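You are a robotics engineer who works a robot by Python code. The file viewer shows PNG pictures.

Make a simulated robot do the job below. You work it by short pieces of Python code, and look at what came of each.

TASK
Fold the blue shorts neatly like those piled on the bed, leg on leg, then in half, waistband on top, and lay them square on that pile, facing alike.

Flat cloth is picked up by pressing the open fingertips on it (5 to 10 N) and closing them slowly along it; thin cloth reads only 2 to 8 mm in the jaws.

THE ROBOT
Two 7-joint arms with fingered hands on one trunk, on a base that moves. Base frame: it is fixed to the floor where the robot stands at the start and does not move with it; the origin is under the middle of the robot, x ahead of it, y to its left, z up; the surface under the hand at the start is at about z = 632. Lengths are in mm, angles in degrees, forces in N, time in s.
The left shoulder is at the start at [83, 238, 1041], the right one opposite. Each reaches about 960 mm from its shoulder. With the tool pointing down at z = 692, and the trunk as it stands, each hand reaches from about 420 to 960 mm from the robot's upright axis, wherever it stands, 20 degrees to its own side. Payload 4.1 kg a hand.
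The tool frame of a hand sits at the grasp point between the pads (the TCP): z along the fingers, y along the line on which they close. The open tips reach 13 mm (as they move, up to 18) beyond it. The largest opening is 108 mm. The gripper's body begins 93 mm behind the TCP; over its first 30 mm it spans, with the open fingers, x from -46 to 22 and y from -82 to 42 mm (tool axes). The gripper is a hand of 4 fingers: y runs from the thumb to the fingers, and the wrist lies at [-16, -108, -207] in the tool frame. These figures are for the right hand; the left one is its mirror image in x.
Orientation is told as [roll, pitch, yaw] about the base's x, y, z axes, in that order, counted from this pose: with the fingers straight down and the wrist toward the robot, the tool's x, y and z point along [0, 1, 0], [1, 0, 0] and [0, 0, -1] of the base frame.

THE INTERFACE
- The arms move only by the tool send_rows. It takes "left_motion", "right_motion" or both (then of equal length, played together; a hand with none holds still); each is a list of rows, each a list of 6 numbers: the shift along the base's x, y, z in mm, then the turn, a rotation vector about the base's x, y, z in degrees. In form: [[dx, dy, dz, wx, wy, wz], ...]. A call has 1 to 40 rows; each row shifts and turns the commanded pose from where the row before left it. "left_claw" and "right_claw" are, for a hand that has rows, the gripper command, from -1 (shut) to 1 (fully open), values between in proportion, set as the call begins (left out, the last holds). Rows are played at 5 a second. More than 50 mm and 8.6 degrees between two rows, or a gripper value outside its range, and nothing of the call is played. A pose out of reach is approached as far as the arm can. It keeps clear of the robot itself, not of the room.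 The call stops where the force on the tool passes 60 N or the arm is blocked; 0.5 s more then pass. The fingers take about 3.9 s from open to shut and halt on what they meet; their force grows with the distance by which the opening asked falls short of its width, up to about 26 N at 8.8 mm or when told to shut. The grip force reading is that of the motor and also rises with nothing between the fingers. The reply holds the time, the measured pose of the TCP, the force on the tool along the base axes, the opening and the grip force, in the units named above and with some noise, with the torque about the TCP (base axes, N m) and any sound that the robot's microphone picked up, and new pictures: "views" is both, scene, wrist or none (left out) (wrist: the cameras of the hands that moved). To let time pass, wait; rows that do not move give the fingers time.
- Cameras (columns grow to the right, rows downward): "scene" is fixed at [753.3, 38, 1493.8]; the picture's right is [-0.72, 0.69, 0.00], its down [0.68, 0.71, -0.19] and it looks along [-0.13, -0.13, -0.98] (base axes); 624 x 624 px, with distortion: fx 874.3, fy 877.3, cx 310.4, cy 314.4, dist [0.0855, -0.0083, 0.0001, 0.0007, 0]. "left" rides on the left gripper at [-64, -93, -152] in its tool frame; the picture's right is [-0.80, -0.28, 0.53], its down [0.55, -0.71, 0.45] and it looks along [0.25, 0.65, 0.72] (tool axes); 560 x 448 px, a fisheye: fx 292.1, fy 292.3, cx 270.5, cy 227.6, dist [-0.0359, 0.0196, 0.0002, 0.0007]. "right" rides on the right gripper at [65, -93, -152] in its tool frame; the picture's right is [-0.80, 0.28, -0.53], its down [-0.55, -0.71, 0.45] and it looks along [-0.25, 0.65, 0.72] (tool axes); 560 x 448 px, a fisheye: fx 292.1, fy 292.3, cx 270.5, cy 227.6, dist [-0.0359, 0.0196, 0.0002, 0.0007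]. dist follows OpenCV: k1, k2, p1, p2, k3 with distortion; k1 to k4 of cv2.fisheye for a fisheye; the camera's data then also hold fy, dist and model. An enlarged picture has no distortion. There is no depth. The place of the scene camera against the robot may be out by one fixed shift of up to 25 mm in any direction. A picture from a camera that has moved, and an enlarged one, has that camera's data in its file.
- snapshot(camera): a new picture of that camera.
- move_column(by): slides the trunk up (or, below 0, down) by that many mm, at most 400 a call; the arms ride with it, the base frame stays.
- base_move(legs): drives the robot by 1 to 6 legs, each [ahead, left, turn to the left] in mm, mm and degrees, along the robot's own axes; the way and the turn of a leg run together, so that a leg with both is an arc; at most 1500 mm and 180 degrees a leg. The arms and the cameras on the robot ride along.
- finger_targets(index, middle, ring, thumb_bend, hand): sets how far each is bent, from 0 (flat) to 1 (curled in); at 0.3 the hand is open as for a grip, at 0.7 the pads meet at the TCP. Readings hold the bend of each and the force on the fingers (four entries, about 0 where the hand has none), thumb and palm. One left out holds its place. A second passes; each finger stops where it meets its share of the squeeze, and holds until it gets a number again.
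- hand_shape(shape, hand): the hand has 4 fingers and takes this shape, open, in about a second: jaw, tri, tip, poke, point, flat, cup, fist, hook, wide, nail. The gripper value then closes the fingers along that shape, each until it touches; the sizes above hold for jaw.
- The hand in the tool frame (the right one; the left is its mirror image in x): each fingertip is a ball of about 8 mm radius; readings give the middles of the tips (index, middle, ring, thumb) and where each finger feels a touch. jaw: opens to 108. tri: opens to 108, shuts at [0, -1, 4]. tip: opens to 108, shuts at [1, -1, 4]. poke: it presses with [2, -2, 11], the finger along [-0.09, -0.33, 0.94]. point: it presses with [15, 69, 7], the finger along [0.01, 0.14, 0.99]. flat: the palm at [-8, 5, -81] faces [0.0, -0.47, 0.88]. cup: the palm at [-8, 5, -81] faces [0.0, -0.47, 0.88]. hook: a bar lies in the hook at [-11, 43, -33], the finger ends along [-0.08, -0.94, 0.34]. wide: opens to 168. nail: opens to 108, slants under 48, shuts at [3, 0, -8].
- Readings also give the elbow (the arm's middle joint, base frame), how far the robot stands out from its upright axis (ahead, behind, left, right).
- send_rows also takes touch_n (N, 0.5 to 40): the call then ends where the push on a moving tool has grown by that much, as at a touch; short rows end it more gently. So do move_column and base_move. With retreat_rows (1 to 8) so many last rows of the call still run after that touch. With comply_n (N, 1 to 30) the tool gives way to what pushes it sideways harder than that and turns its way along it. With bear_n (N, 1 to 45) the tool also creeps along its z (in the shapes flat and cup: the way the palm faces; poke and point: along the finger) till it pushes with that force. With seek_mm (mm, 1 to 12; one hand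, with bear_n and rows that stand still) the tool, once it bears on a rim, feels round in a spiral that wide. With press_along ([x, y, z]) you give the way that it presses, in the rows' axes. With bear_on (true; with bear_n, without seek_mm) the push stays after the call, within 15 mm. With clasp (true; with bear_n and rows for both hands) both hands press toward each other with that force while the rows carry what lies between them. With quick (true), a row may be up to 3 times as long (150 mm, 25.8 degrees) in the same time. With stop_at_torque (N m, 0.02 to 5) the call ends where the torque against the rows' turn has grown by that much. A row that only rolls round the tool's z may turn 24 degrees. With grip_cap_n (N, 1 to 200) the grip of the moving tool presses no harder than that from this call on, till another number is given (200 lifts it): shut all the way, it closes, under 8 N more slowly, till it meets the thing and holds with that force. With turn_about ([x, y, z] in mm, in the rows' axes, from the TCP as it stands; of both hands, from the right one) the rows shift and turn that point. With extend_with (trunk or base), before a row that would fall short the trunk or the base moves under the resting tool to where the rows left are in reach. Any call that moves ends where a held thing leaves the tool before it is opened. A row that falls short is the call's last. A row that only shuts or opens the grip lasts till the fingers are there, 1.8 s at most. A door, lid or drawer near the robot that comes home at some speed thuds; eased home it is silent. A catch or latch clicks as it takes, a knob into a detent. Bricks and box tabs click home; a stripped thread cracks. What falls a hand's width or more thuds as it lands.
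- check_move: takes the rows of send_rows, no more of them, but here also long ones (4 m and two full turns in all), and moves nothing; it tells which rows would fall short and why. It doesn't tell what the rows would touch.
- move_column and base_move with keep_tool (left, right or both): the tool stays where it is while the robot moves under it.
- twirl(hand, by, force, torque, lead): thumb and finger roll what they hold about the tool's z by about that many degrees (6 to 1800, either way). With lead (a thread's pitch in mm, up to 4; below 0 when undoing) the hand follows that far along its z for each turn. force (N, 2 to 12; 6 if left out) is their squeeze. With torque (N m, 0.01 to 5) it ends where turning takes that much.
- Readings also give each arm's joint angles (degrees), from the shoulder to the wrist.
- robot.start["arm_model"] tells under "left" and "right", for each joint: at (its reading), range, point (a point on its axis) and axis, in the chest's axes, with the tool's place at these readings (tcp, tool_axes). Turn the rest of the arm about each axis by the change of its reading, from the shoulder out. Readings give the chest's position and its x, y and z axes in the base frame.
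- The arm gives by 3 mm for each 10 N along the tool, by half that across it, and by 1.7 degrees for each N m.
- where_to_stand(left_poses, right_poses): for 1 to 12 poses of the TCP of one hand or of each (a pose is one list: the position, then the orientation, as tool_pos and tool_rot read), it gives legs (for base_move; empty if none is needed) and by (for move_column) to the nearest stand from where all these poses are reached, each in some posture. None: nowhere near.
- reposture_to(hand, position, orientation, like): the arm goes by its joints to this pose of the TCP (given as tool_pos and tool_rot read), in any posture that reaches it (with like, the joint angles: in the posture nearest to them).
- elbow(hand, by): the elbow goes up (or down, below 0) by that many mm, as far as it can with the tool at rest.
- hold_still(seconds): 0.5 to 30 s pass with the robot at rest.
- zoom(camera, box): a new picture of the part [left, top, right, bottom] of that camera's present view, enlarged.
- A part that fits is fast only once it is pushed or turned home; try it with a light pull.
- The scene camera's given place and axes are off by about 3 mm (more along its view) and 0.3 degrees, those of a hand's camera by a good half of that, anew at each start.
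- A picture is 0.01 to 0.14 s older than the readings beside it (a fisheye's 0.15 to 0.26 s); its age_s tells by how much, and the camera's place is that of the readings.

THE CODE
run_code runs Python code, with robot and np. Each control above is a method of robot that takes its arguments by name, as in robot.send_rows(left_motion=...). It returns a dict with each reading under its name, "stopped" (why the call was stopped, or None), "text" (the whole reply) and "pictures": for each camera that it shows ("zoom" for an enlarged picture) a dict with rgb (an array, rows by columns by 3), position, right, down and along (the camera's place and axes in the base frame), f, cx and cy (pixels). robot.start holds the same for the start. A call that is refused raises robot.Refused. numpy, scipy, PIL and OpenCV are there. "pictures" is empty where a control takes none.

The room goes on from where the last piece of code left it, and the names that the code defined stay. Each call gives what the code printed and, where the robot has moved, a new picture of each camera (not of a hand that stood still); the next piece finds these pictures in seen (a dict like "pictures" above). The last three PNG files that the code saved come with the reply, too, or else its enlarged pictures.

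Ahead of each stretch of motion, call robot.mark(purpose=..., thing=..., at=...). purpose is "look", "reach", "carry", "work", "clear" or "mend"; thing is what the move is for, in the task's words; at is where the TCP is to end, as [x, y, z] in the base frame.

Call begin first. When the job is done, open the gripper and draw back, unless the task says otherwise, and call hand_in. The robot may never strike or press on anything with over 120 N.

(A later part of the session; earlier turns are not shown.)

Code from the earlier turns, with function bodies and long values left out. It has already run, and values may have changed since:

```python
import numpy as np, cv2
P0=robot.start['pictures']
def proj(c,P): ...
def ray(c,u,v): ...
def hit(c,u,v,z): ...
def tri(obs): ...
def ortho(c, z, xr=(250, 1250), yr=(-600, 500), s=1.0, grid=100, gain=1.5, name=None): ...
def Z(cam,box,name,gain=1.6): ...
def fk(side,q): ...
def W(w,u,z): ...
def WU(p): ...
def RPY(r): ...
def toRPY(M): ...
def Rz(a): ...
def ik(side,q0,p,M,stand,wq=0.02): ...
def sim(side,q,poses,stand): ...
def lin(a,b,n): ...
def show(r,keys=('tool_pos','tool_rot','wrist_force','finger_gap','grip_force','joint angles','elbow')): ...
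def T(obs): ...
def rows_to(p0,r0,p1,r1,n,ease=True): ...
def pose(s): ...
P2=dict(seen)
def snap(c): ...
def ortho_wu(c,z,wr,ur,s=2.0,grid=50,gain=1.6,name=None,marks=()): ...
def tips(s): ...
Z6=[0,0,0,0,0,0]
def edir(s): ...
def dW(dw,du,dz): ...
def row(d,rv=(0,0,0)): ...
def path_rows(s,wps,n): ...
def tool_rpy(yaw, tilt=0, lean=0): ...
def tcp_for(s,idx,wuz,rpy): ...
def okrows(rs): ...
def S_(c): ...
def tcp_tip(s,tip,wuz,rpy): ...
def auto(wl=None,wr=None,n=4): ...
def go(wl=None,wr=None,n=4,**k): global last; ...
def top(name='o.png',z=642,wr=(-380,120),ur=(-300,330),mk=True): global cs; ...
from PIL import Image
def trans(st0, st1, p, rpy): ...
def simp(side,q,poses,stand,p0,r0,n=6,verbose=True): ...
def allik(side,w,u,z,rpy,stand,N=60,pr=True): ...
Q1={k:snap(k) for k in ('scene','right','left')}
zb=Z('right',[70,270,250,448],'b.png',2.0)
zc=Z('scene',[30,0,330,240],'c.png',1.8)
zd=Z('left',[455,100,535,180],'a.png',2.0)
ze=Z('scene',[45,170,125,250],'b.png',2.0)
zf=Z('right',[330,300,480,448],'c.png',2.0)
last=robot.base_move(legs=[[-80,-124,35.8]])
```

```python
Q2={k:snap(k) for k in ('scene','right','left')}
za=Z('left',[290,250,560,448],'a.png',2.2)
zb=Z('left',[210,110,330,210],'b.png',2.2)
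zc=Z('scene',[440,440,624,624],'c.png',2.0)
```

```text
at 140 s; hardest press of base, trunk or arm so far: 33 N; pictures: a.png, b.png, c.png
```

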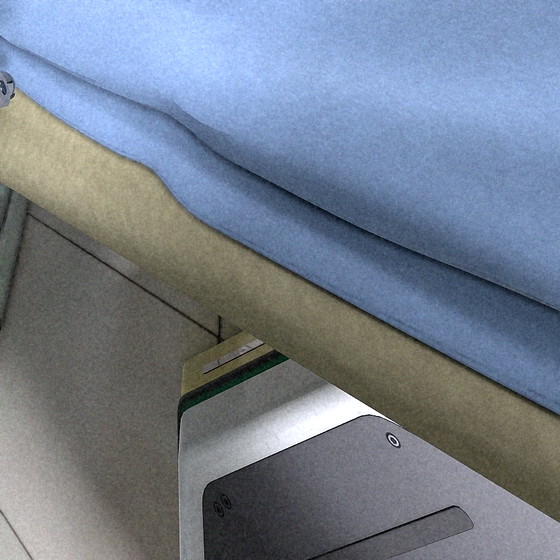

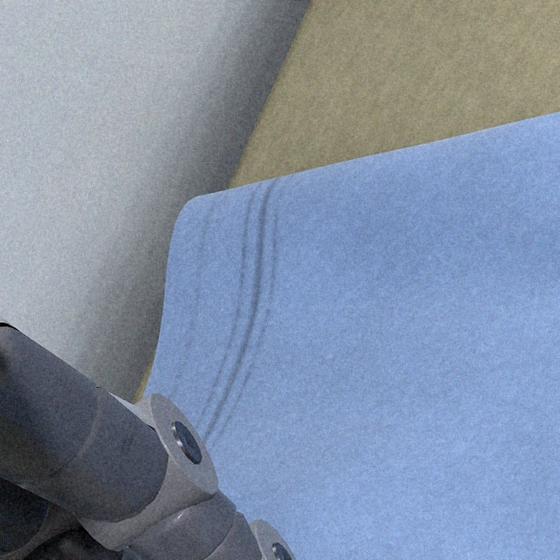

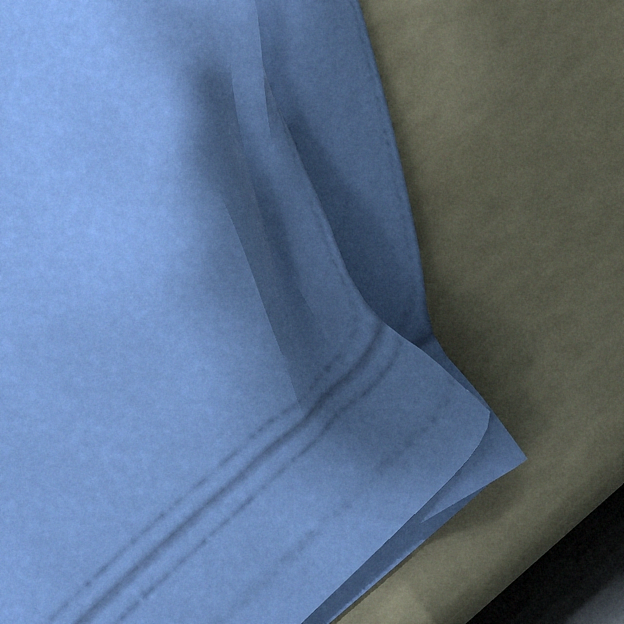

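```python
ST=(109.7,-256.1,44.9,1066.6)
def world(side,q,stand):
    x,y,h,cz=stand; Rb=Rz(h); o=np.array([x,y,cz])+Rb@np.array([3,0,0])
    a,M,pts=fk(side,q); return Rb@a+o,Rb@M,pts@Rb.T+o
qs=np.array(last['right_joint angles'])
qd,e,pts=ik('right',np.array([62,62,-70,115,62,-45,29.]),W(-85,20,810),RPY(tool_rpy(85,0)),ST); print(qd.round(0),e)
for t in np.linspace(0,1,11):
    q=qs+(qd-qs)*t; a,M,pts=world('right',q,ST)
    print(round(t,1),'tcp',WU(a).round(0),'cam',WU(a+M@np.array([65,-93,-152])).round(0),'wr',WU(pts[5]).round(0),'elb',WU(pts[3]).round(0))
a,M,pts=world('left',np.array(last['left_joint angles']),ST); print('L',WU(a),WU(a+M@np.array([-64,-93,-152])),WU(pts[5]),WU(pts[3]))
```

```text
[ 60.  75. -69. 121.  66. -44.  28.] 0.0017600974228375872
0.0 tcp [-202. -127.  800.] cam [-264. -223.  952.] wr [-183. -236. 1006.] elb [ -77. -519. 1145.]
0.1 tcp [-266.  -87.  848.] cam [-274. -176. 1015.] wr [-185. -220. 1023.] elb [ -72. -510. 1139.]
0.2 tcp [-295.  -40.  914.] cam [-244. -132. 1072.] wr [-182. -203. 1039.] elb [ -68. -500. 1132.]
0.3 tcp [-283.    9.  981.] cam [-186. -100. 1102.] wr [-174. -185. 1053.] elb [ -64. -491. 1125.]
0.4 tcp [-236.   51. 1028.] cam [-122.  -83. 1099.] wr [-161. -168. 1064.] elb [ -60. -482. 1117.]
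0.5 tcp [-170.   81. 1044.] cam [ -73.  -81. 1066.] wr [-144. -151. 1070.] elb [ -57. -473. 1110.]
0.6 tcp [-103.   94. 1024.] cam [ -54.  -89. 1019.] wr [-125. -135. 1070.] elb [ -54. -463. 1102.]
0.7 tcp [-54.  90. 977.] cam [-64. -99. 978.] wr [-107. -121. 1065.] elb [ -51. -454. 1094.]
0.8 tcp [-35.  73. 916.] cam [ -95. -103.  954.] wr [ -90. -108. 1054.] elb [ -49. -445. 1085.]
0.9 tcp [-47.  48. 856.] cam [-128.  -94.  952.] wr [ -76.  -97. 1037.] elb [ -47. -436. 1077.]
1.0 tcp [-85.  20. 810.] cam [-150.  -73.  962.] wr [ -68.  -88. 1017.] elb [ -46. -427. 1068.]
L [-244.1   95.   732.4] [-277.5  -19.5  879.5] [-344.2   28.8  933.5] [-631.9  173.3  826.5]
at 140 s; hardest press of base, trunk or arm so far: 33 N; pictures: none, as the robot has not moved
```

```python
ql=np.array(last['left_joint angles']); p,r=pose('left')
simp('left',ql,[(-310,105,735,tool_rpy(45,-12)),(-365,120,735,tool_rpy(55,-22))],ST,p,r)
wl=[(W(-365,120,735),tool_rpy(55,-22))]; wr=[(W(-85,-90,805),tool_rpy(72,0))]
qr=np.array(last['right_joint angles']); p,r=pose('right')
simp('right',qr,[(-85,-90,805,tool_rpy(72,0))],ST,p,r)
print(robot.check_move(**auto(wl,wr,5))['text'])
```

```text
l [-310  105  735] [  0. -12.  45.] err 0.0 [  41.   20.  -71.  120.   -4. -104.   82.] elb [-684.  174.  801.] wr [-418.    1.  915.]
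l [-365  120  735] [  0. -22.  55.] err 0.0 [  37.   23.  -77.  124.  -20. -111.   88.] elb [-720.  170.  785.] wr [-467.  -26.  886.]
r [-85 -90 805] [ 0.  0. 72.] err 0.0 [  67.   91.  -82.  115. -100.   33. -161.] elb [ -71. -504. 1141.] wr [ -93. -199. 1012.]
every row is in reach
left fingertips at the last pose, as now bent (base frame): [[469.0, 146.0, 744.0], [454.0, 157.0, 744.0], [439.0, 166.0, 748.0], [426.0, 104.0, 721.0]]
right fingertips at the last pose, as now bent (base frame): [[705.0, -77.0, 801.0], [723.0, -83.0, 801.0], [741.0, -87.0, 805.0], [696.0, -142.0, 802.0]]
at 140 s; hardest press of base, trunk or arm so far: 33 N; pictures: scene
```

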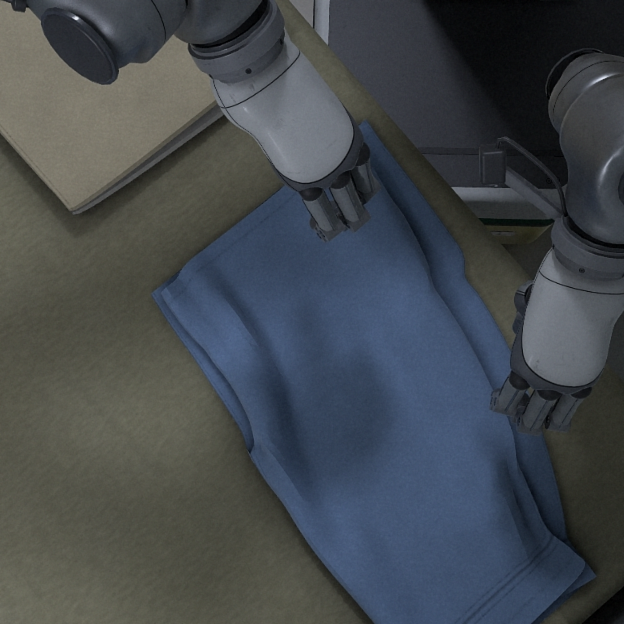

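```python
wl=[(W(-360,125,712),tool_rpy(52,-24))]
robot.mark(purpose='reach',thing='waistband of the blue shorts',at=[float(x) for x in wr[-1][0]])
print(go(wl,wr,n=5)); show(last)
qs=np.array(last['right_joint angles'])
PD=W(-100,110,790); RD=tool_rpy(85,0)
qd,e,pts=ik('right',np.array([63,56,-67,107,63,-52,29.]),PD,RPY(RD),ST); print(qd.round(0),e)
for t in np.linspace(0,1,11):
    q=qs+(qd-qs)*t; a,M,pts=world('right',q,ST)
    print(round(t,1),'tcp',WU(a).round(0),'cam',WU(a+M@np.array([65,-93,-152])).round(0),'wr',WU(pts[5]).round(0),'elb',WU(pts[3]).round(0))
a,M,pts=world('left',np.array(last['left_joint angles']),ST); print('L',WU(a),WU(a+M@np.array([-64,-93,-152])),WU(pts[5]),WU(pts[3]))
```

```text
True
t 141.7 stopped None base [109.7, -255.9, 44.8] chest [108.4, -254.9, 1066.7]
  left {'tool_pos': [449.3, 129.5, 713.1], 'tool_rot': [-0.1, -24.2, 51.9], 'wrist_force': [1.0, -0.8, 0.8], 'finger_gap': 49.1, 'grip_force': 0.1, 'joint angles': [34.8, 25.5, -78.3, 121.4, -23.8, -104.4, 89.0], 'elbow': [76.0, 211.0, 781.0]} | wu [-360.8  124.7  713.1] elb wu [-740.   171.4  781. ]
  right {'tool_pos': [703.6, -110.2, 805.2], 'tool_rot': [0.0, 0.1, 72.0], 'wrist_force': [-1.1, -0.1, -0.1], 'finger_gap': 48.6, 'grip_force': 0.0, 'joint angles': [67.5, 90.9, -81.3, 115.0, -99.4, 33.9, -161.7], 'elbow': [676.0, -526.0, 1140.0]} | wu [-85.4 -90.5 805.2] elb wu [ -74.5 -507.  1140. ]
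[ 61.  60. -67. 110.  63. -50.  28.] 0.0009146303786434459
0.0 tcp [-85. -86. 810.] cam [-169. -163.  962.] wr [ -93. -195. 1017.] elb [ -70. -502. 1141.]
0.1 tcp [-152.  -22.  857.] cam [-179. -111. 1022.] wr [-102. -172. 1029.] elb [ -63. -486. 1131.]
0.2 tcp [-185.   36.  924.] cam [-154.  -71. 1077.] wr [-106. -150. 1042.] elb [ -57. -469. 1120.]
0.3 tcp [-179.   85.  990.] cam [-104.  -45. 1106.] wr [-106. -129. 1052.] elb [ -52. -453. 1108.]
0.4 tcp [-141.  122. 1037.] cam [ -51.  -33. 1099.] wr [-102. -108. 1059.] elb [ -48. -436. 1096.]
0.5 tcp [ -87.  146. 1049.] cam [ -15.  -29. 1062.] wr [ -95.  -88. 1062.] elb [ -45. -420. 1084.]
0.6 tcp [ -36.  157. 1024.] cam [ -10.  -30. 1010.] wr [ -88.  -69. 1059.] elb [ -44. -403. 1071.]
0.7 tcp [ -7. 158. 971.] cam [-37. -30. 964.] wr [ -81.  -50. 1051.] elb [ -43. -387. 1058.]
0.8 tcp [ -8. 148. 903.] cam [-82. -23. 938.] wr [ -77.  -31. 1037.] elb [ -44. -371. 1045.]
0.9 tcp [-42. 132. 839.] cam [-129.   -8.  934.] wr [ -77.  -14. 1019.] elb [ -46. -355. 1032.]
1.0 tcp [-100.  110.  790.] cam [-165.   17.  942.] wr [-83.   2. 997.] elb [ -49. -339. 1018.]
L [-362.1  126.9  716.7] [-387.6  -31.8  816.7] [-475.1  -19.7  860.2] [-739.4  171.4  781.8]
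at 142 s; hardest press of base, trunk or arm so far: 33 N; pictures: scene, right, left
```

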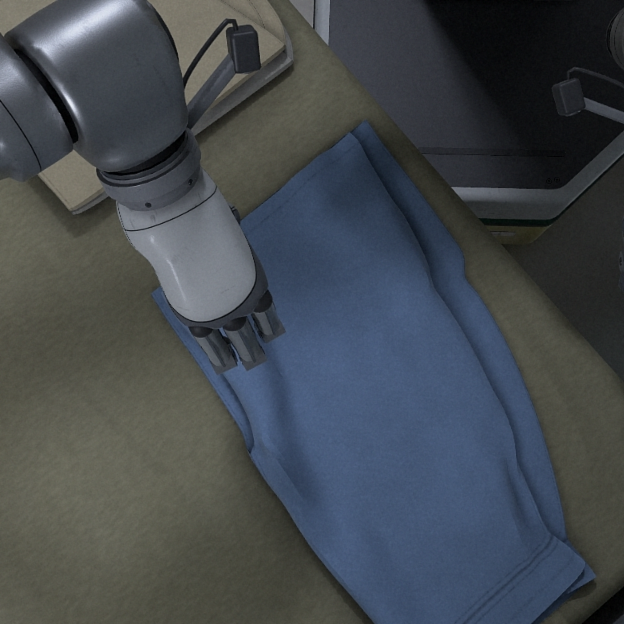

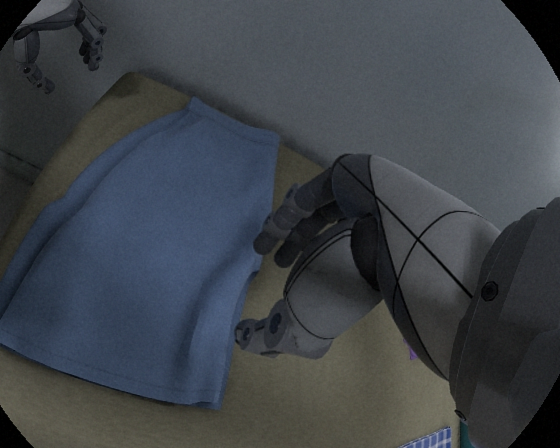

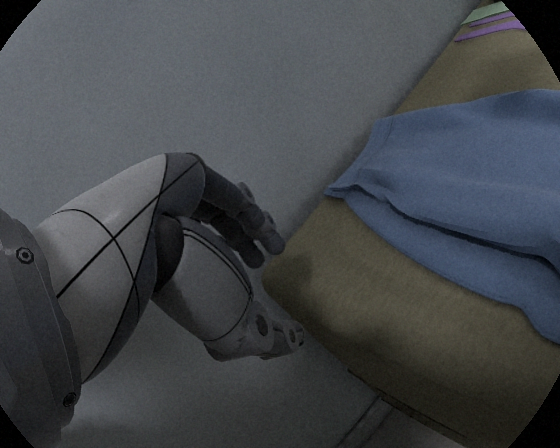

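```python
Q3={k:snap(k) for k in ('scene','right','left')}
z3r=Z('right',[170,70,300,200],'a.png',2.2)
robot.mark(purpose='reach',thing='waistband of the blue shorts',at=[float(x) for x in PD])
try:
    last=robot.reposture_to(hand='right',position=[float(x) for x in PD],orientation=[float(x) for x in RD],like=[float(x) for x in qd])
    show(last)
except robot.Refused as e: print('refused',e)
z3l=Z('left',[310,100,430,220],'b.png',2.2)
```

```text
t 145.5 stopped None base [109.7, -255.9, 44.8] chest [108.5, -254.1, 1067.5]
  left {'tool_pos': [449.6, 129.6, 713.0], 'tool_rot': [0.0, -24.1, 51.9], 'wrist_force': [0.8, -1.5, 0.4], 'finger_gap': 49.1, 'grip_force': 0.0, 'joint angles': [34.8, 25.4, -78.3, 121.3, -23.8, -104.5, 89.0], 'elbow': [77.0, 210.0, 781.0]} | wu [-360.5  124.8  713. ] elb wu [-738.9  170.5  781. ]
  right {'tool_pos': [707.7, 91.4, 789.6], 'tool_rot': [0.1, 0.2, 85.0], 'wrist_force': [0.0, -1.5, -1.4], 'finger_gap': 48.6, 'grip_force': 0.1, 'joint angles': [60.6, 59.2, -65.8, 109.6, 62.9, -51.1, 27.3], 'elbow': [713.0, -362.0, 1016.0]} | wu [-99.9 110.6 789.6] elb wu [ -52.8 -340.3 1016. ]
at 145 s; hardest press of base, trunk or arm so far: 33 N; pictures: scene, right, a.png, b.png
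```

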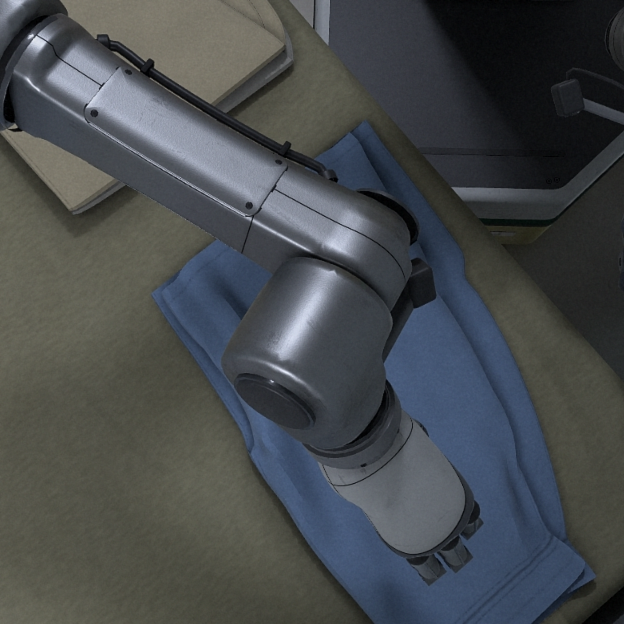

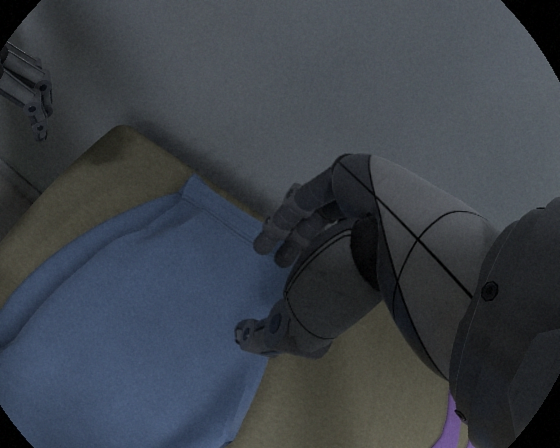

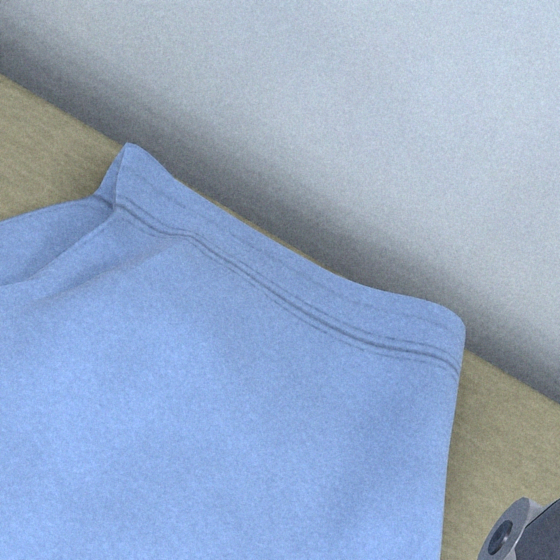

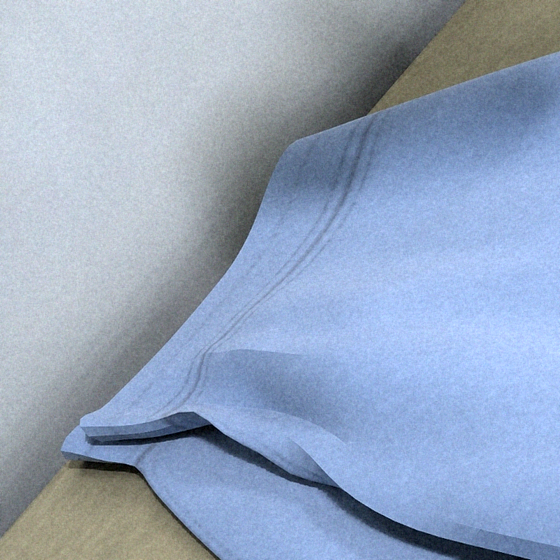

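```python
Q4={k:snap(k) for k in ('scene','right','left')}
z4r=Z('right',[160,150,280,270],'a.png',2.4)
ims=[]
for c in (S_(Q3['scene']),z3r,z4r,z3l):
    ims.append(ortho_wu(c,648,(-230,20),(200,340),s=2,grid=20,gain=2.0))
Image.fromarray(np.hstack(ims)).save('b.png')
ims=[]
for c in (S_(Q3['scene']),z3r,z4r,z3l):
    ims.append(ortho_wu(c,632,(-230,20),(200,340),s=2,grid=20,gain=2.0))
Image.fromarray(np.hstack(ims)).save('c.png')
```

```text
at 145 s; hardest press of base, trunk or arm so far: 33 N; pictures: a.png, b.png, c.png
```

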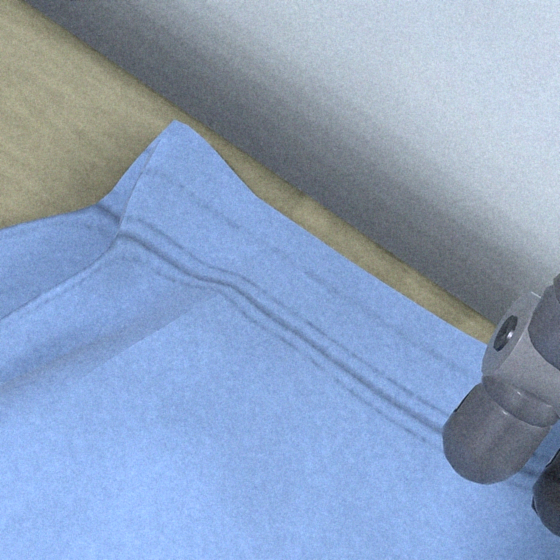

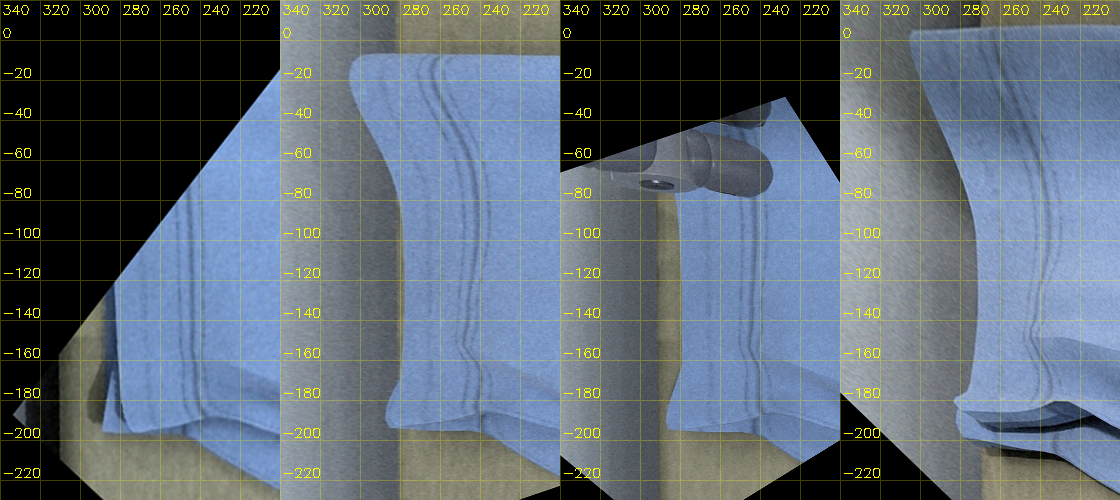

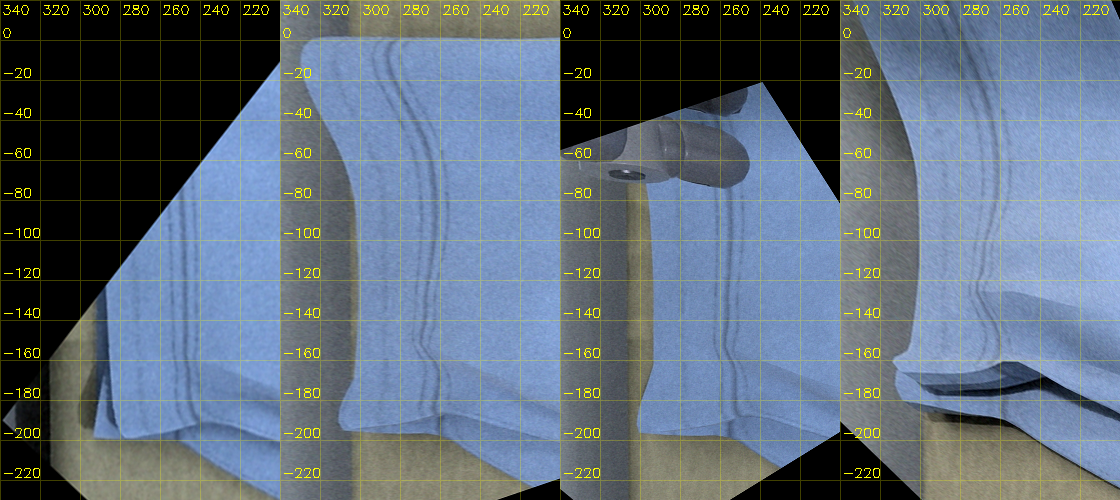

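```python
RG=tool_rpy(85,1.5)
wr=[(W(-107,205,745),tool_rpy(85,0)),(W(-111,250,700),tool_rpy(85,1)),(W(-112,256,668),RG)]
robot.mark(purpose='reach',thing='waistband of the blue shorts',at=[float(x) for x in W(-112,256,647)])
print(go(None,wr,n=7,right_claw=0.315)); show(last); print(tips('right'))
a=Z('left',[300,60,440,200],'a.png',2.2); b=Z('right',[170,150,350,370],'b.png',2.4)
```

```text
True
t 147.9 stopped None base [109.7, -255.9, 44.8] chest [108.3, -253.2, 1067.5]
  left {'tool_pos': [449.4, 130.0, 712.8], 'tool_rot': [0.0, -24.0, 51.9], 'wrist_force': [0.8, 0.0, 0.4], 'finger_gap': 49.1, 'grip_force': 0.0, 'joint angles': [34.8, 25.4, -78.4, 121.3, -23.8, -104.5, 89.0], 'elbow': [77.0, 210.0, 781.0]} | wu [-360.7  125.2  712.8] elb wu [-738.9  170.5  781. ]
  right {'tool_pos': [709.9, 236.5, 668.6], 'tool_rot': [0.1, 1.2, 84.9], 'wrist_force': [-0.4, -0.3, -0.7], 'finger_gap': 71.9, 'grip_force': 0.2, 'joint angles': [63.0, 31.7, -70.8, 72.3, 62.4, -43.9, 16.3], 'elbow': [656.0, -203.0, 944.0]} | wu [-111.2  255.3  668.6] elb wu [-124.2 -187.3  944. ]
[array([-120.9,  298. ,  663.5]), array([-101.5,  298.1,  664.2]), array([-83.1, 298.4, 667.9]), array([-105.1,  211.9,  666.8])]
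at 148 s; hardest press of base, trunk or arm so far: 33 N; pictures: scene, right, a.png, b.png
```

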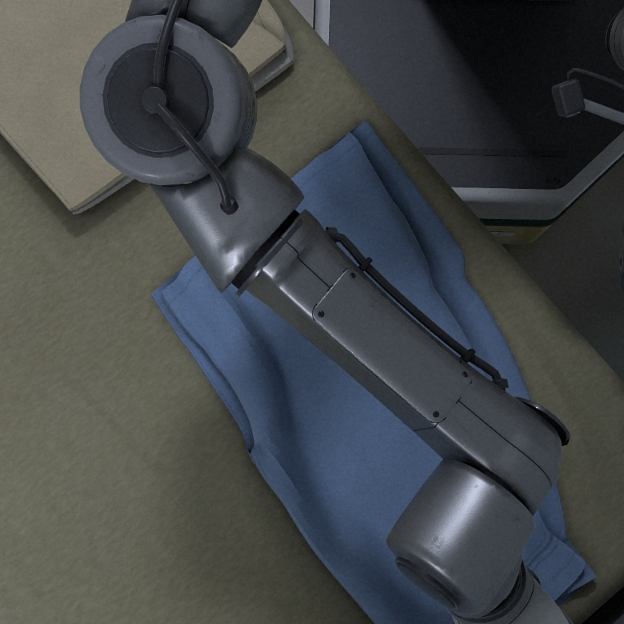

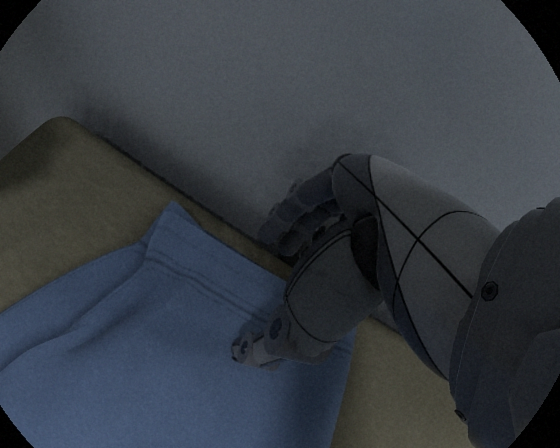

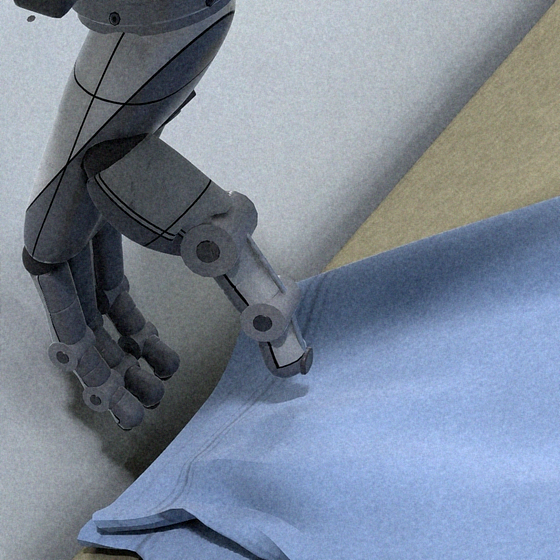

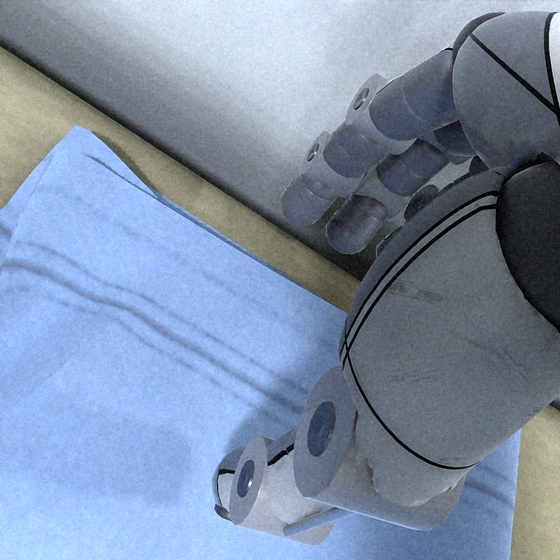

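```python
ims=[ortho_wu(b,z,(-220,-60),(220,330),s=3,grid=10,gain=2.4,marks=tips('right')) for z in (645,638,632)]
Image.fromarray(np.hstack(ims)).save('c.png')
```

```text
at 148 s; hardest press of base, trunk or arm so far: 33 N; pictures: c.png
```

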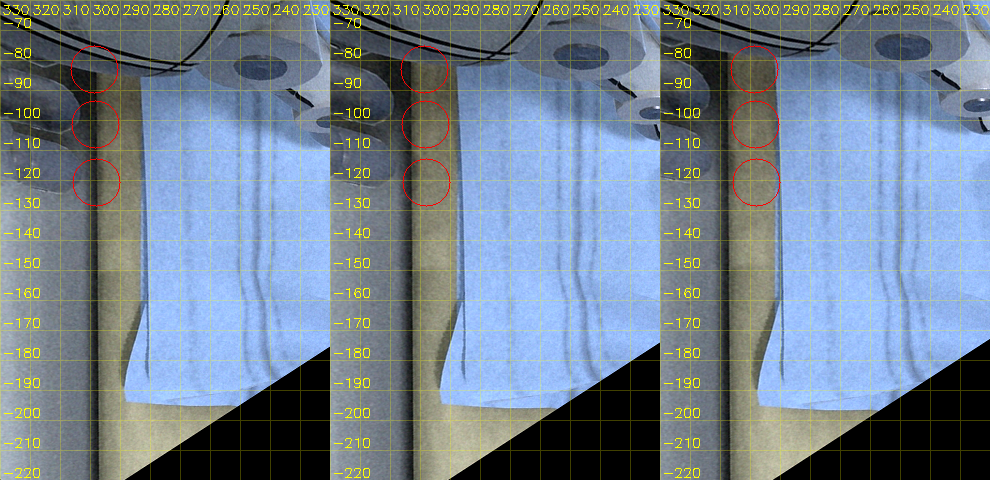

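```python
last=robot.send_rows(right_motion=[row(dW(0,0.5,-7),[0,0,0]),row(dW(0,0.5,-6),[0,0,0]),row(dW(0,0,-3),[0,0,0])]+[Z6]*5,bear_n=8,press_along=[0,0,-1])
show(last); print(tips('right'),last['right_ft_torque'],last['right_finger forces'])
a=Z('left',[300,90,420,210],'a.png',2.2); b=Z('right',[170,170,350,390],'b.png',2.4)
```

```text
t 149.8 stopped None base [109.7, -255.9, 44.8] chest [107.3, -254.0, 1067.5]
  left {'tool_pos': [449.1, 129.8, 713.0], 'tool_rot': [-0.1, -24.1, 51.9], 'wrist_force': [0.9, 0.2, 0.1], 'finger_gap': 49.1, 'grip_force': 0.1, 'joint angles': [34.8, 25.4, -78.3, 121.2, -23.8, -104.4, 89.0], 'elbow': [77.0, 210.0, 781.0]} | wu [-361.  125.  713.] elb wu [-738.9  170.5  781. ]
  right {'tool_pos': [709.1, 238.3, 645.5], 'tool_rot': [-0.1, 1.4, 85.0], 'wrist_force': [-0.9, -2.1, 8.3], 'finger_gap': 71.5, 'grip_force': 0.1, 'joint angles': [61.9, 29.5, -71.2, 68.7, 62.1, -42.1, 14.5], 'elbow': [647.0, -196.0, 932.0]} | wu [-112.1  257.   645.5] elb wu [-133.8 -181.1  932. ]
[array([-121.9,  299.7,  640.2]), array([-102.5,  299.8,  641. ]), array([-84.1, 300.2, 644.7]), array([-106.9,  213.6,  643. ])] [0.07, -0.2, 0.06] [0.0, 4.7, 0.0, 0.0, 0.1, 0.1]
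at 150 s; hardest press of base, trunk or arm so far: 33 N; pictures: scene, right, a.png, b.png
```

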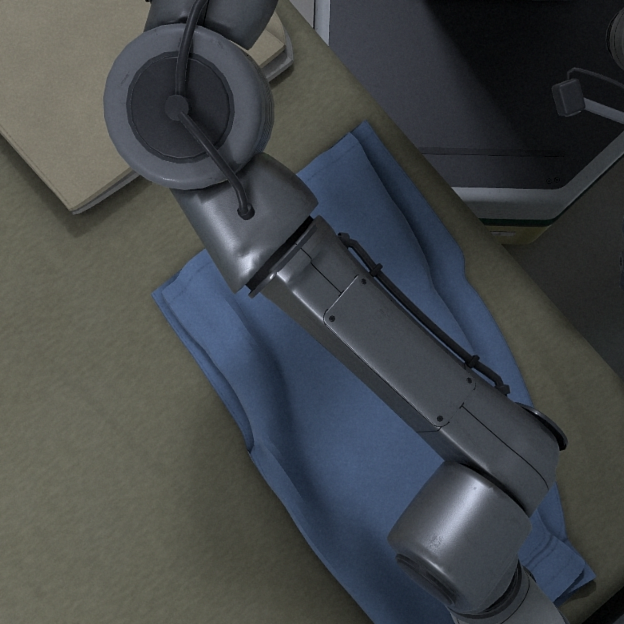

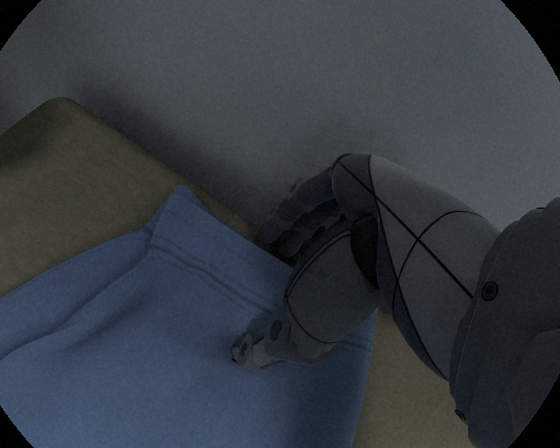

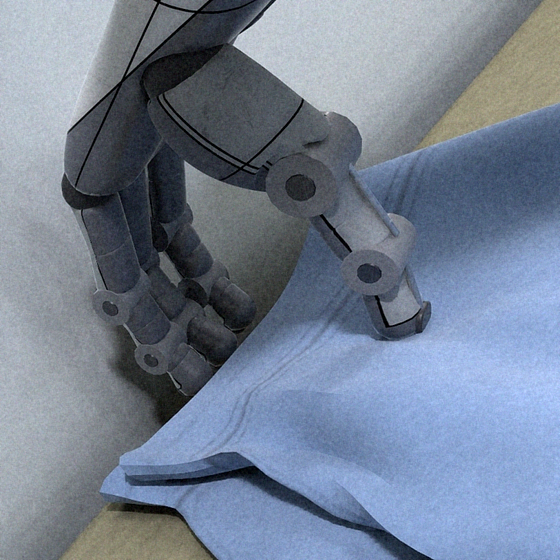

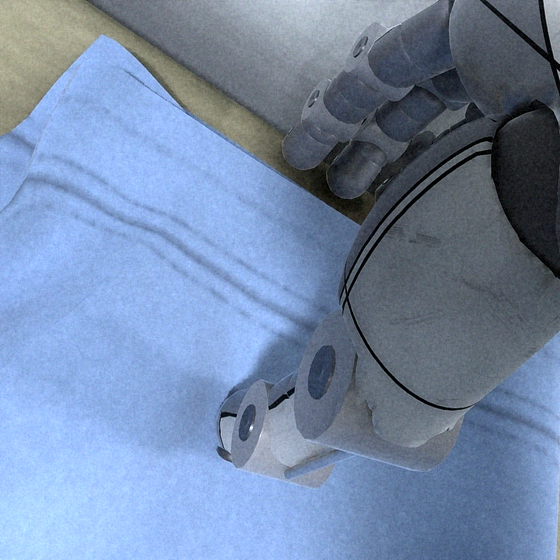

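```python
robot.mark(purpose='work',thing='waistband of the blue shorts',at=[float(x) for x in W(-112,231,646)])
ax=np.array([-np.sin(np.radians(85)),np.cos(np.radians(85)),0])
last=robot.send_rows(right_motion=[row(dW(0,-2.6,0),0.25*ax)]*5,right_claw=-0.17,bear_n=8,press_along=[0,0,-1],grip_cap_n=16)
show(last); print(tips('right'),last['right_ft_torque'],last['right_finger forces'])
a=Z('left',[300,90,420,210],'a.png',2.2); b=Z('right',[170,170,350,390],'b.png',2.4)
```

```text
t 151.3 stopped None base [109.7, -255.9, 44.8] chest [107.7, -253.7, 1067.5]
  left {'tool_pos': [449.2, 130.0, 712.9], 'tool_rot': [0.0, -24.1, 51.9], 'wrist_force': [1.1, 0.2, 0.1], 'finger_gap': 49.1, 'grip_force': 0.0, 'joint angles': [34.8, 25.4, -78.3, 121.2, -23.8, -104.5, 89.0], 'elbow': [77.0, 210.0, 782.0]} | wu [-360.9  125.2  712.9] elb wu [-738.9  170.5  782. ]
  right {'tool_pos': [709.0, 225.6, 644.7], 'tool_rot': [-0.3, 2.5, 85.1], 'wrist_force': [1.4, 0.3, 5.5], 'finger_gap': 33.4, 'grip_force': 3.1, 'joint angles': [61.3, 31.1, -71.3, 71.3, 61.6, -43.4, 15.4], 'elbow': [653.0, -206.0, 932.0]} | wu [-111.   244.4  644.7] elb wu [-126.9 -190.5  932. ]
[array([-118.7,  264.3,  640.5]), array([-101.4,  268.3,  640.4]), array([-83.5, 265.2, 643.7]), array([-111.1,  226.6,  645. ])] [0.03, 0.01, 0.19] [0.0, 0.0, 0.0, 0.1, 0.1, 0.0]
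at 151 s; hardest press of base, trunk or arm so far: 33 N; pictures: scene, right, a.png, b.png
```

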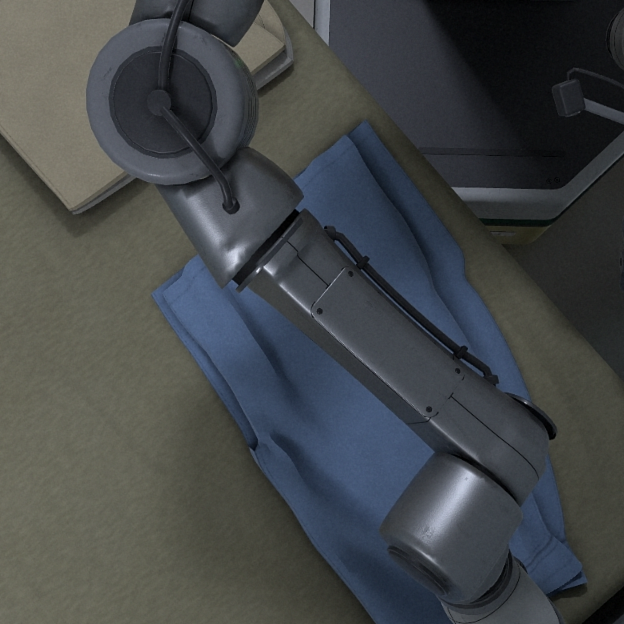

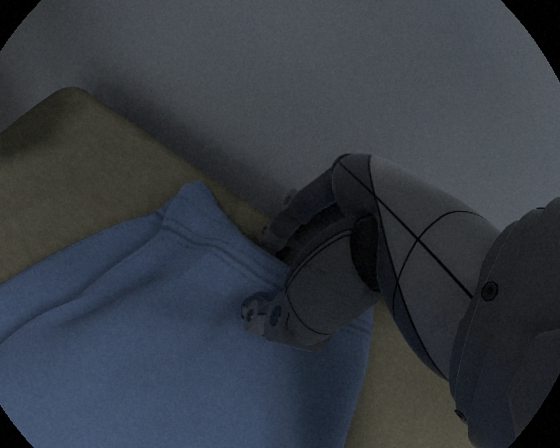

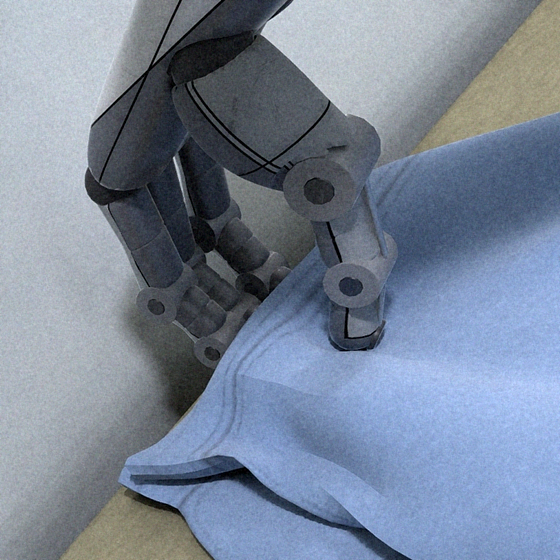

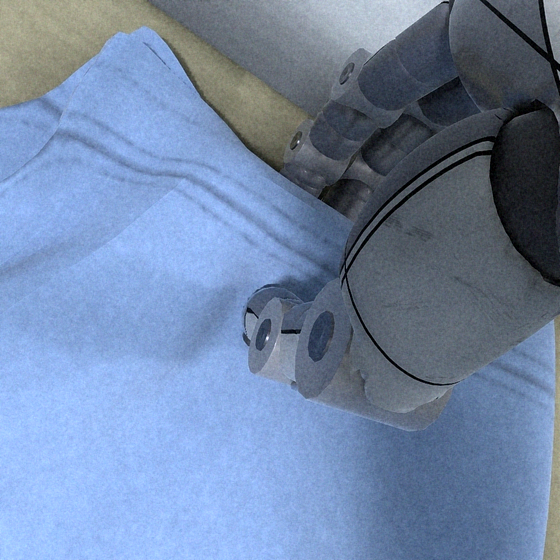

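```python
print(last['text'][:1400])
a=Z('left',[335,140,405,210],'a.png',2.4); b=Z('right',[235,235,315,335],'b.png',2.8)
tp=tips('right')
for c,nm in ((a,'a.png'),(b,'b.png')):
    im=np.array(Image.open(nm))
    for t in tp:
        uv=proj(c,W(*t)); d=np.linalg.norm(W(*t)-c['position']); cv2.circle(im,(int(uv[0]),int(uv[1])),int(8*c['f']/d),(255,0,0),1)
    Image.fromarray(im).save(nm)
```

```text
time_s: 151.3
left_tool_pos: [449.2, 130.0, 712.9]
left_tool_rot: [0.0, -24.1, 51.9]
left_wrist_force: [1.1, 0.2, 0.1]
left_ft_torque: [-0.05, 0.26, 0.07]
left_finger_gap: 49.1
left_grip_force: 0.0
left_shape: jaw
left_bend: [0.52, 0.52, 0.52, 0.52]
left_finger forces: [0.0, 0.0, 0.1, 0.0, 0.0, 0.0]
left_fingertips: [[-8.4, 32.1, 4.1], [10.3, 31.3, 4.0], [28.1, 33.2, 0.0], [2.8, -31.7, 3.2]]
left_joint angles: [34.8, 25.4, -78.3, 121.2, -23.8, -104.5, 89.0]
left_elbow: [77.0, 210.0, 782.0]
right_tool_pos: [709.0, 225.6, 644.7]
right_tool_rot: [-0.3, 2.5, 85.1]
right_wrist_force: [1.4, 0.3, 5.5]
right_ft_torque: [0.03, 0.01, 0.19]
right_finger_gap: 33.4
right_grip_force: 3.1
right_shape: jaw
right_bend: [0.61, 0.59, 0.6, 0.59]
right_finger forces: [0.0, 0.0, 0.0, 0.1, 0.1, 0.0]
right_fingertips: [[7.5, 20.1, 3.3], [-9.8, 24.0, 3.3], [-27.7, 20.6, 0.2], [0.2, -17.8, 0.5]]
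right_joint angles: [61.3, 31.1, -71.3, 71.3, 61.6, -43.4, 15.4]
right_elbow: [653.0, -206.0, 932.0]
right joints allow a turn about the tool's z of: [110.0, -40.0]
trunk travel left (down, up): [-573.0, 367.0]
robot x, y, heading: [109.7, -255.9, 44.8]
stands out: [840.0, 290.0, 410.0, 420.0]
chest position: [107.7, -253.7, 1067.5]
chest axes: [[0.7143, 0.6998, -0.0035], [-0.6998, 0.7143, 0.0001], [0.0025, 0.0024, 1.0]]
hardest press of base, trunk or arm so far: 33 N
stops so far: 1
at 151 s; hardest press of base, trunk or arm so far: 33 N; pictures: a.png, b.png
```

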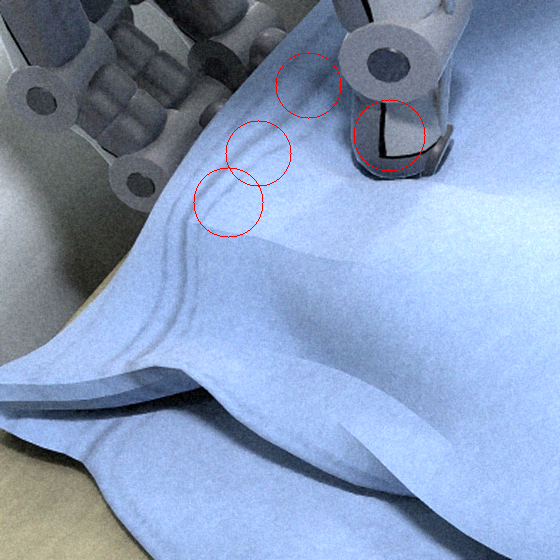

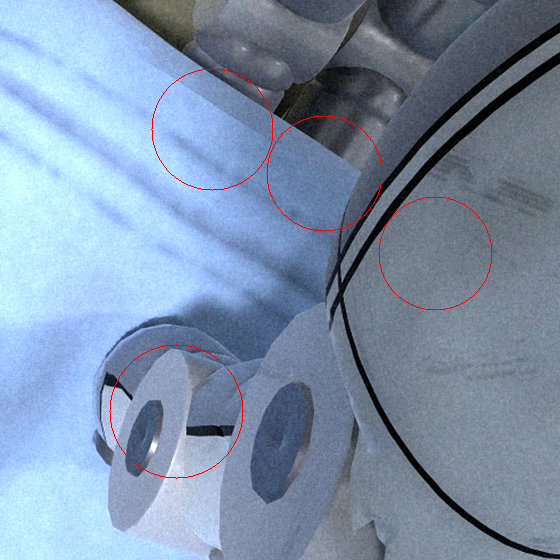

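```python
a=Z('left',[320,120,420,220],'a.png',2.4); b=Z('right',[170,190,320,340],'a.png',2.8)
rows_=[]
for c in (a,b):
    rows_.append(np.hstack([ortho_wu(c,z,(-190,-80),(200,300),s=3,grid=10,gain=2.4,marks=tips('right')) for z in (645,652,659,666)]))
Image.fromarray(np.vstack(rows_)).save('c.png')
top()
```

```text
at 151 s; hardest press of base, trunk or arm so far: 33 N; pictures: a.png, c.png, o.png
```

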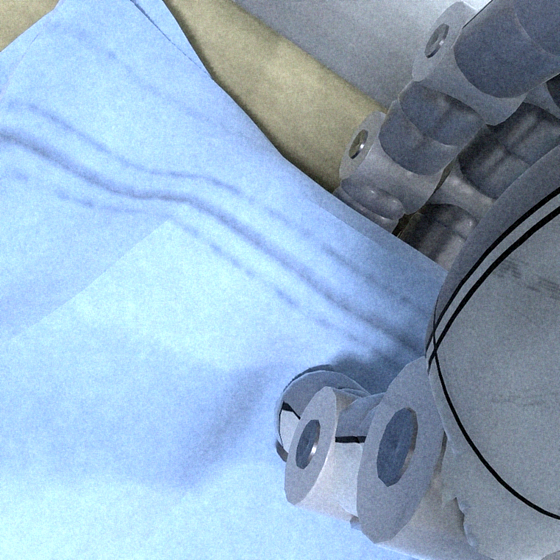

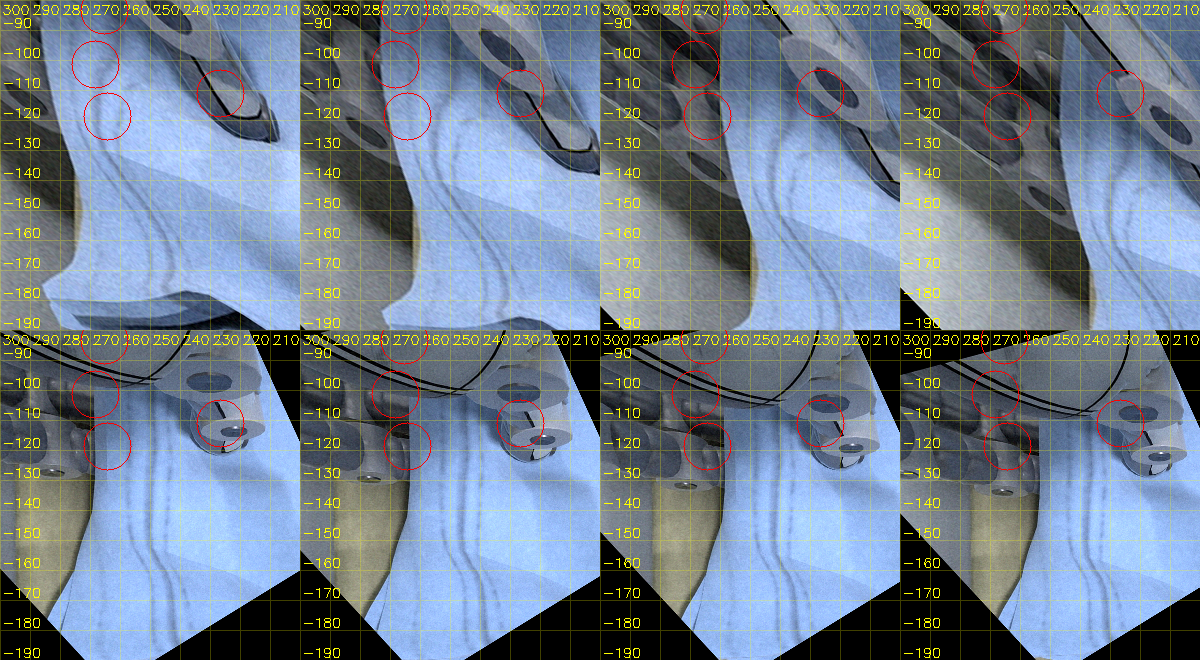

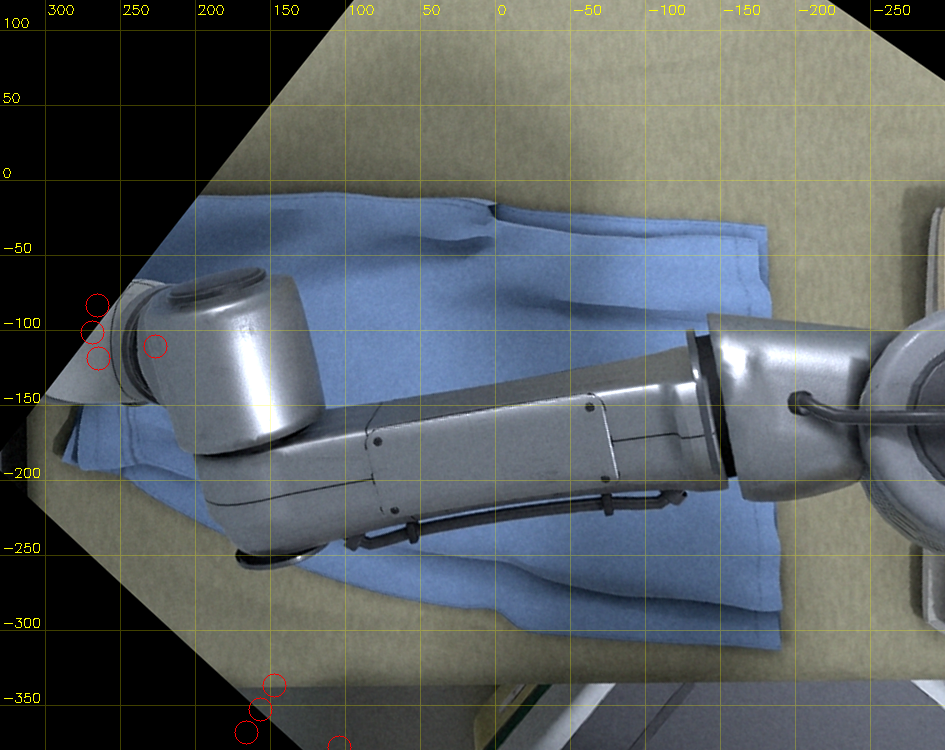

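```python
last=robot.send_rows(right_motion=[row(dW(0,-2.0,0),0.4*ax)]*3+[Z6]*2,right_claw=-1,bear_n=7,press_along=[0,0,-1],grip_cap_n=18)
show(last); print(tips('right'),last['right_finger forces'])
a=Z('left',[310,100,430,220],'a.png',2.2)
```

```text
t 152.9 stopped None base [109.7, -255.9, 44.8] chest [107.5, -254.0, 1067.6]
  left {'tool_pos': [449.1, 129.8, 713.2], 'tool_rot': [0.0, -24.1, 51.9], 'wrist_force': [0.9, 0.6, -0.2], 'finger_gap': 49.1, 'grip_force': 0.1, 'joint angles': [34.8, 25.4, -78.3, 121.2, -23.8, -104.5, 89.0], 'elbow': [77.0, 210.0, 782.0]} | wu [-361.   125.   713.2] elb wu [-738.9  170.5  782. ]
  right {'tool_pos': [708.5, 219.3, 645.2], 'tool_rot': [-0.3, 3.7, 85.0], 'wrist_force': [-0.3, -1.2, 7.9], 'finger_gap': 15.4, 'grip_force': 17.7, 'joint angles': [61.4, 31.6, -71.5, 72.1, 61.9, -44.8, 15.6], 'elbow': [654.0, -208.0, 934.0]} | wu [-111.   238.1  645.2] elb wu [-125.8 -192.4  934. ]
[array([-117.4,  248.7,  641.5]), array([-101.7,  250.8,  641. ]), array([-83.8, 250.2, 643.1]), array([-111.9,  228.3,  645.2])] [0.1, 0.1, 0.1, 0.0, 0.0, 0.0]
at 153 s; hardest press of base, trunk or arm so far: 33 N; pictures: scene, right, a.png
```

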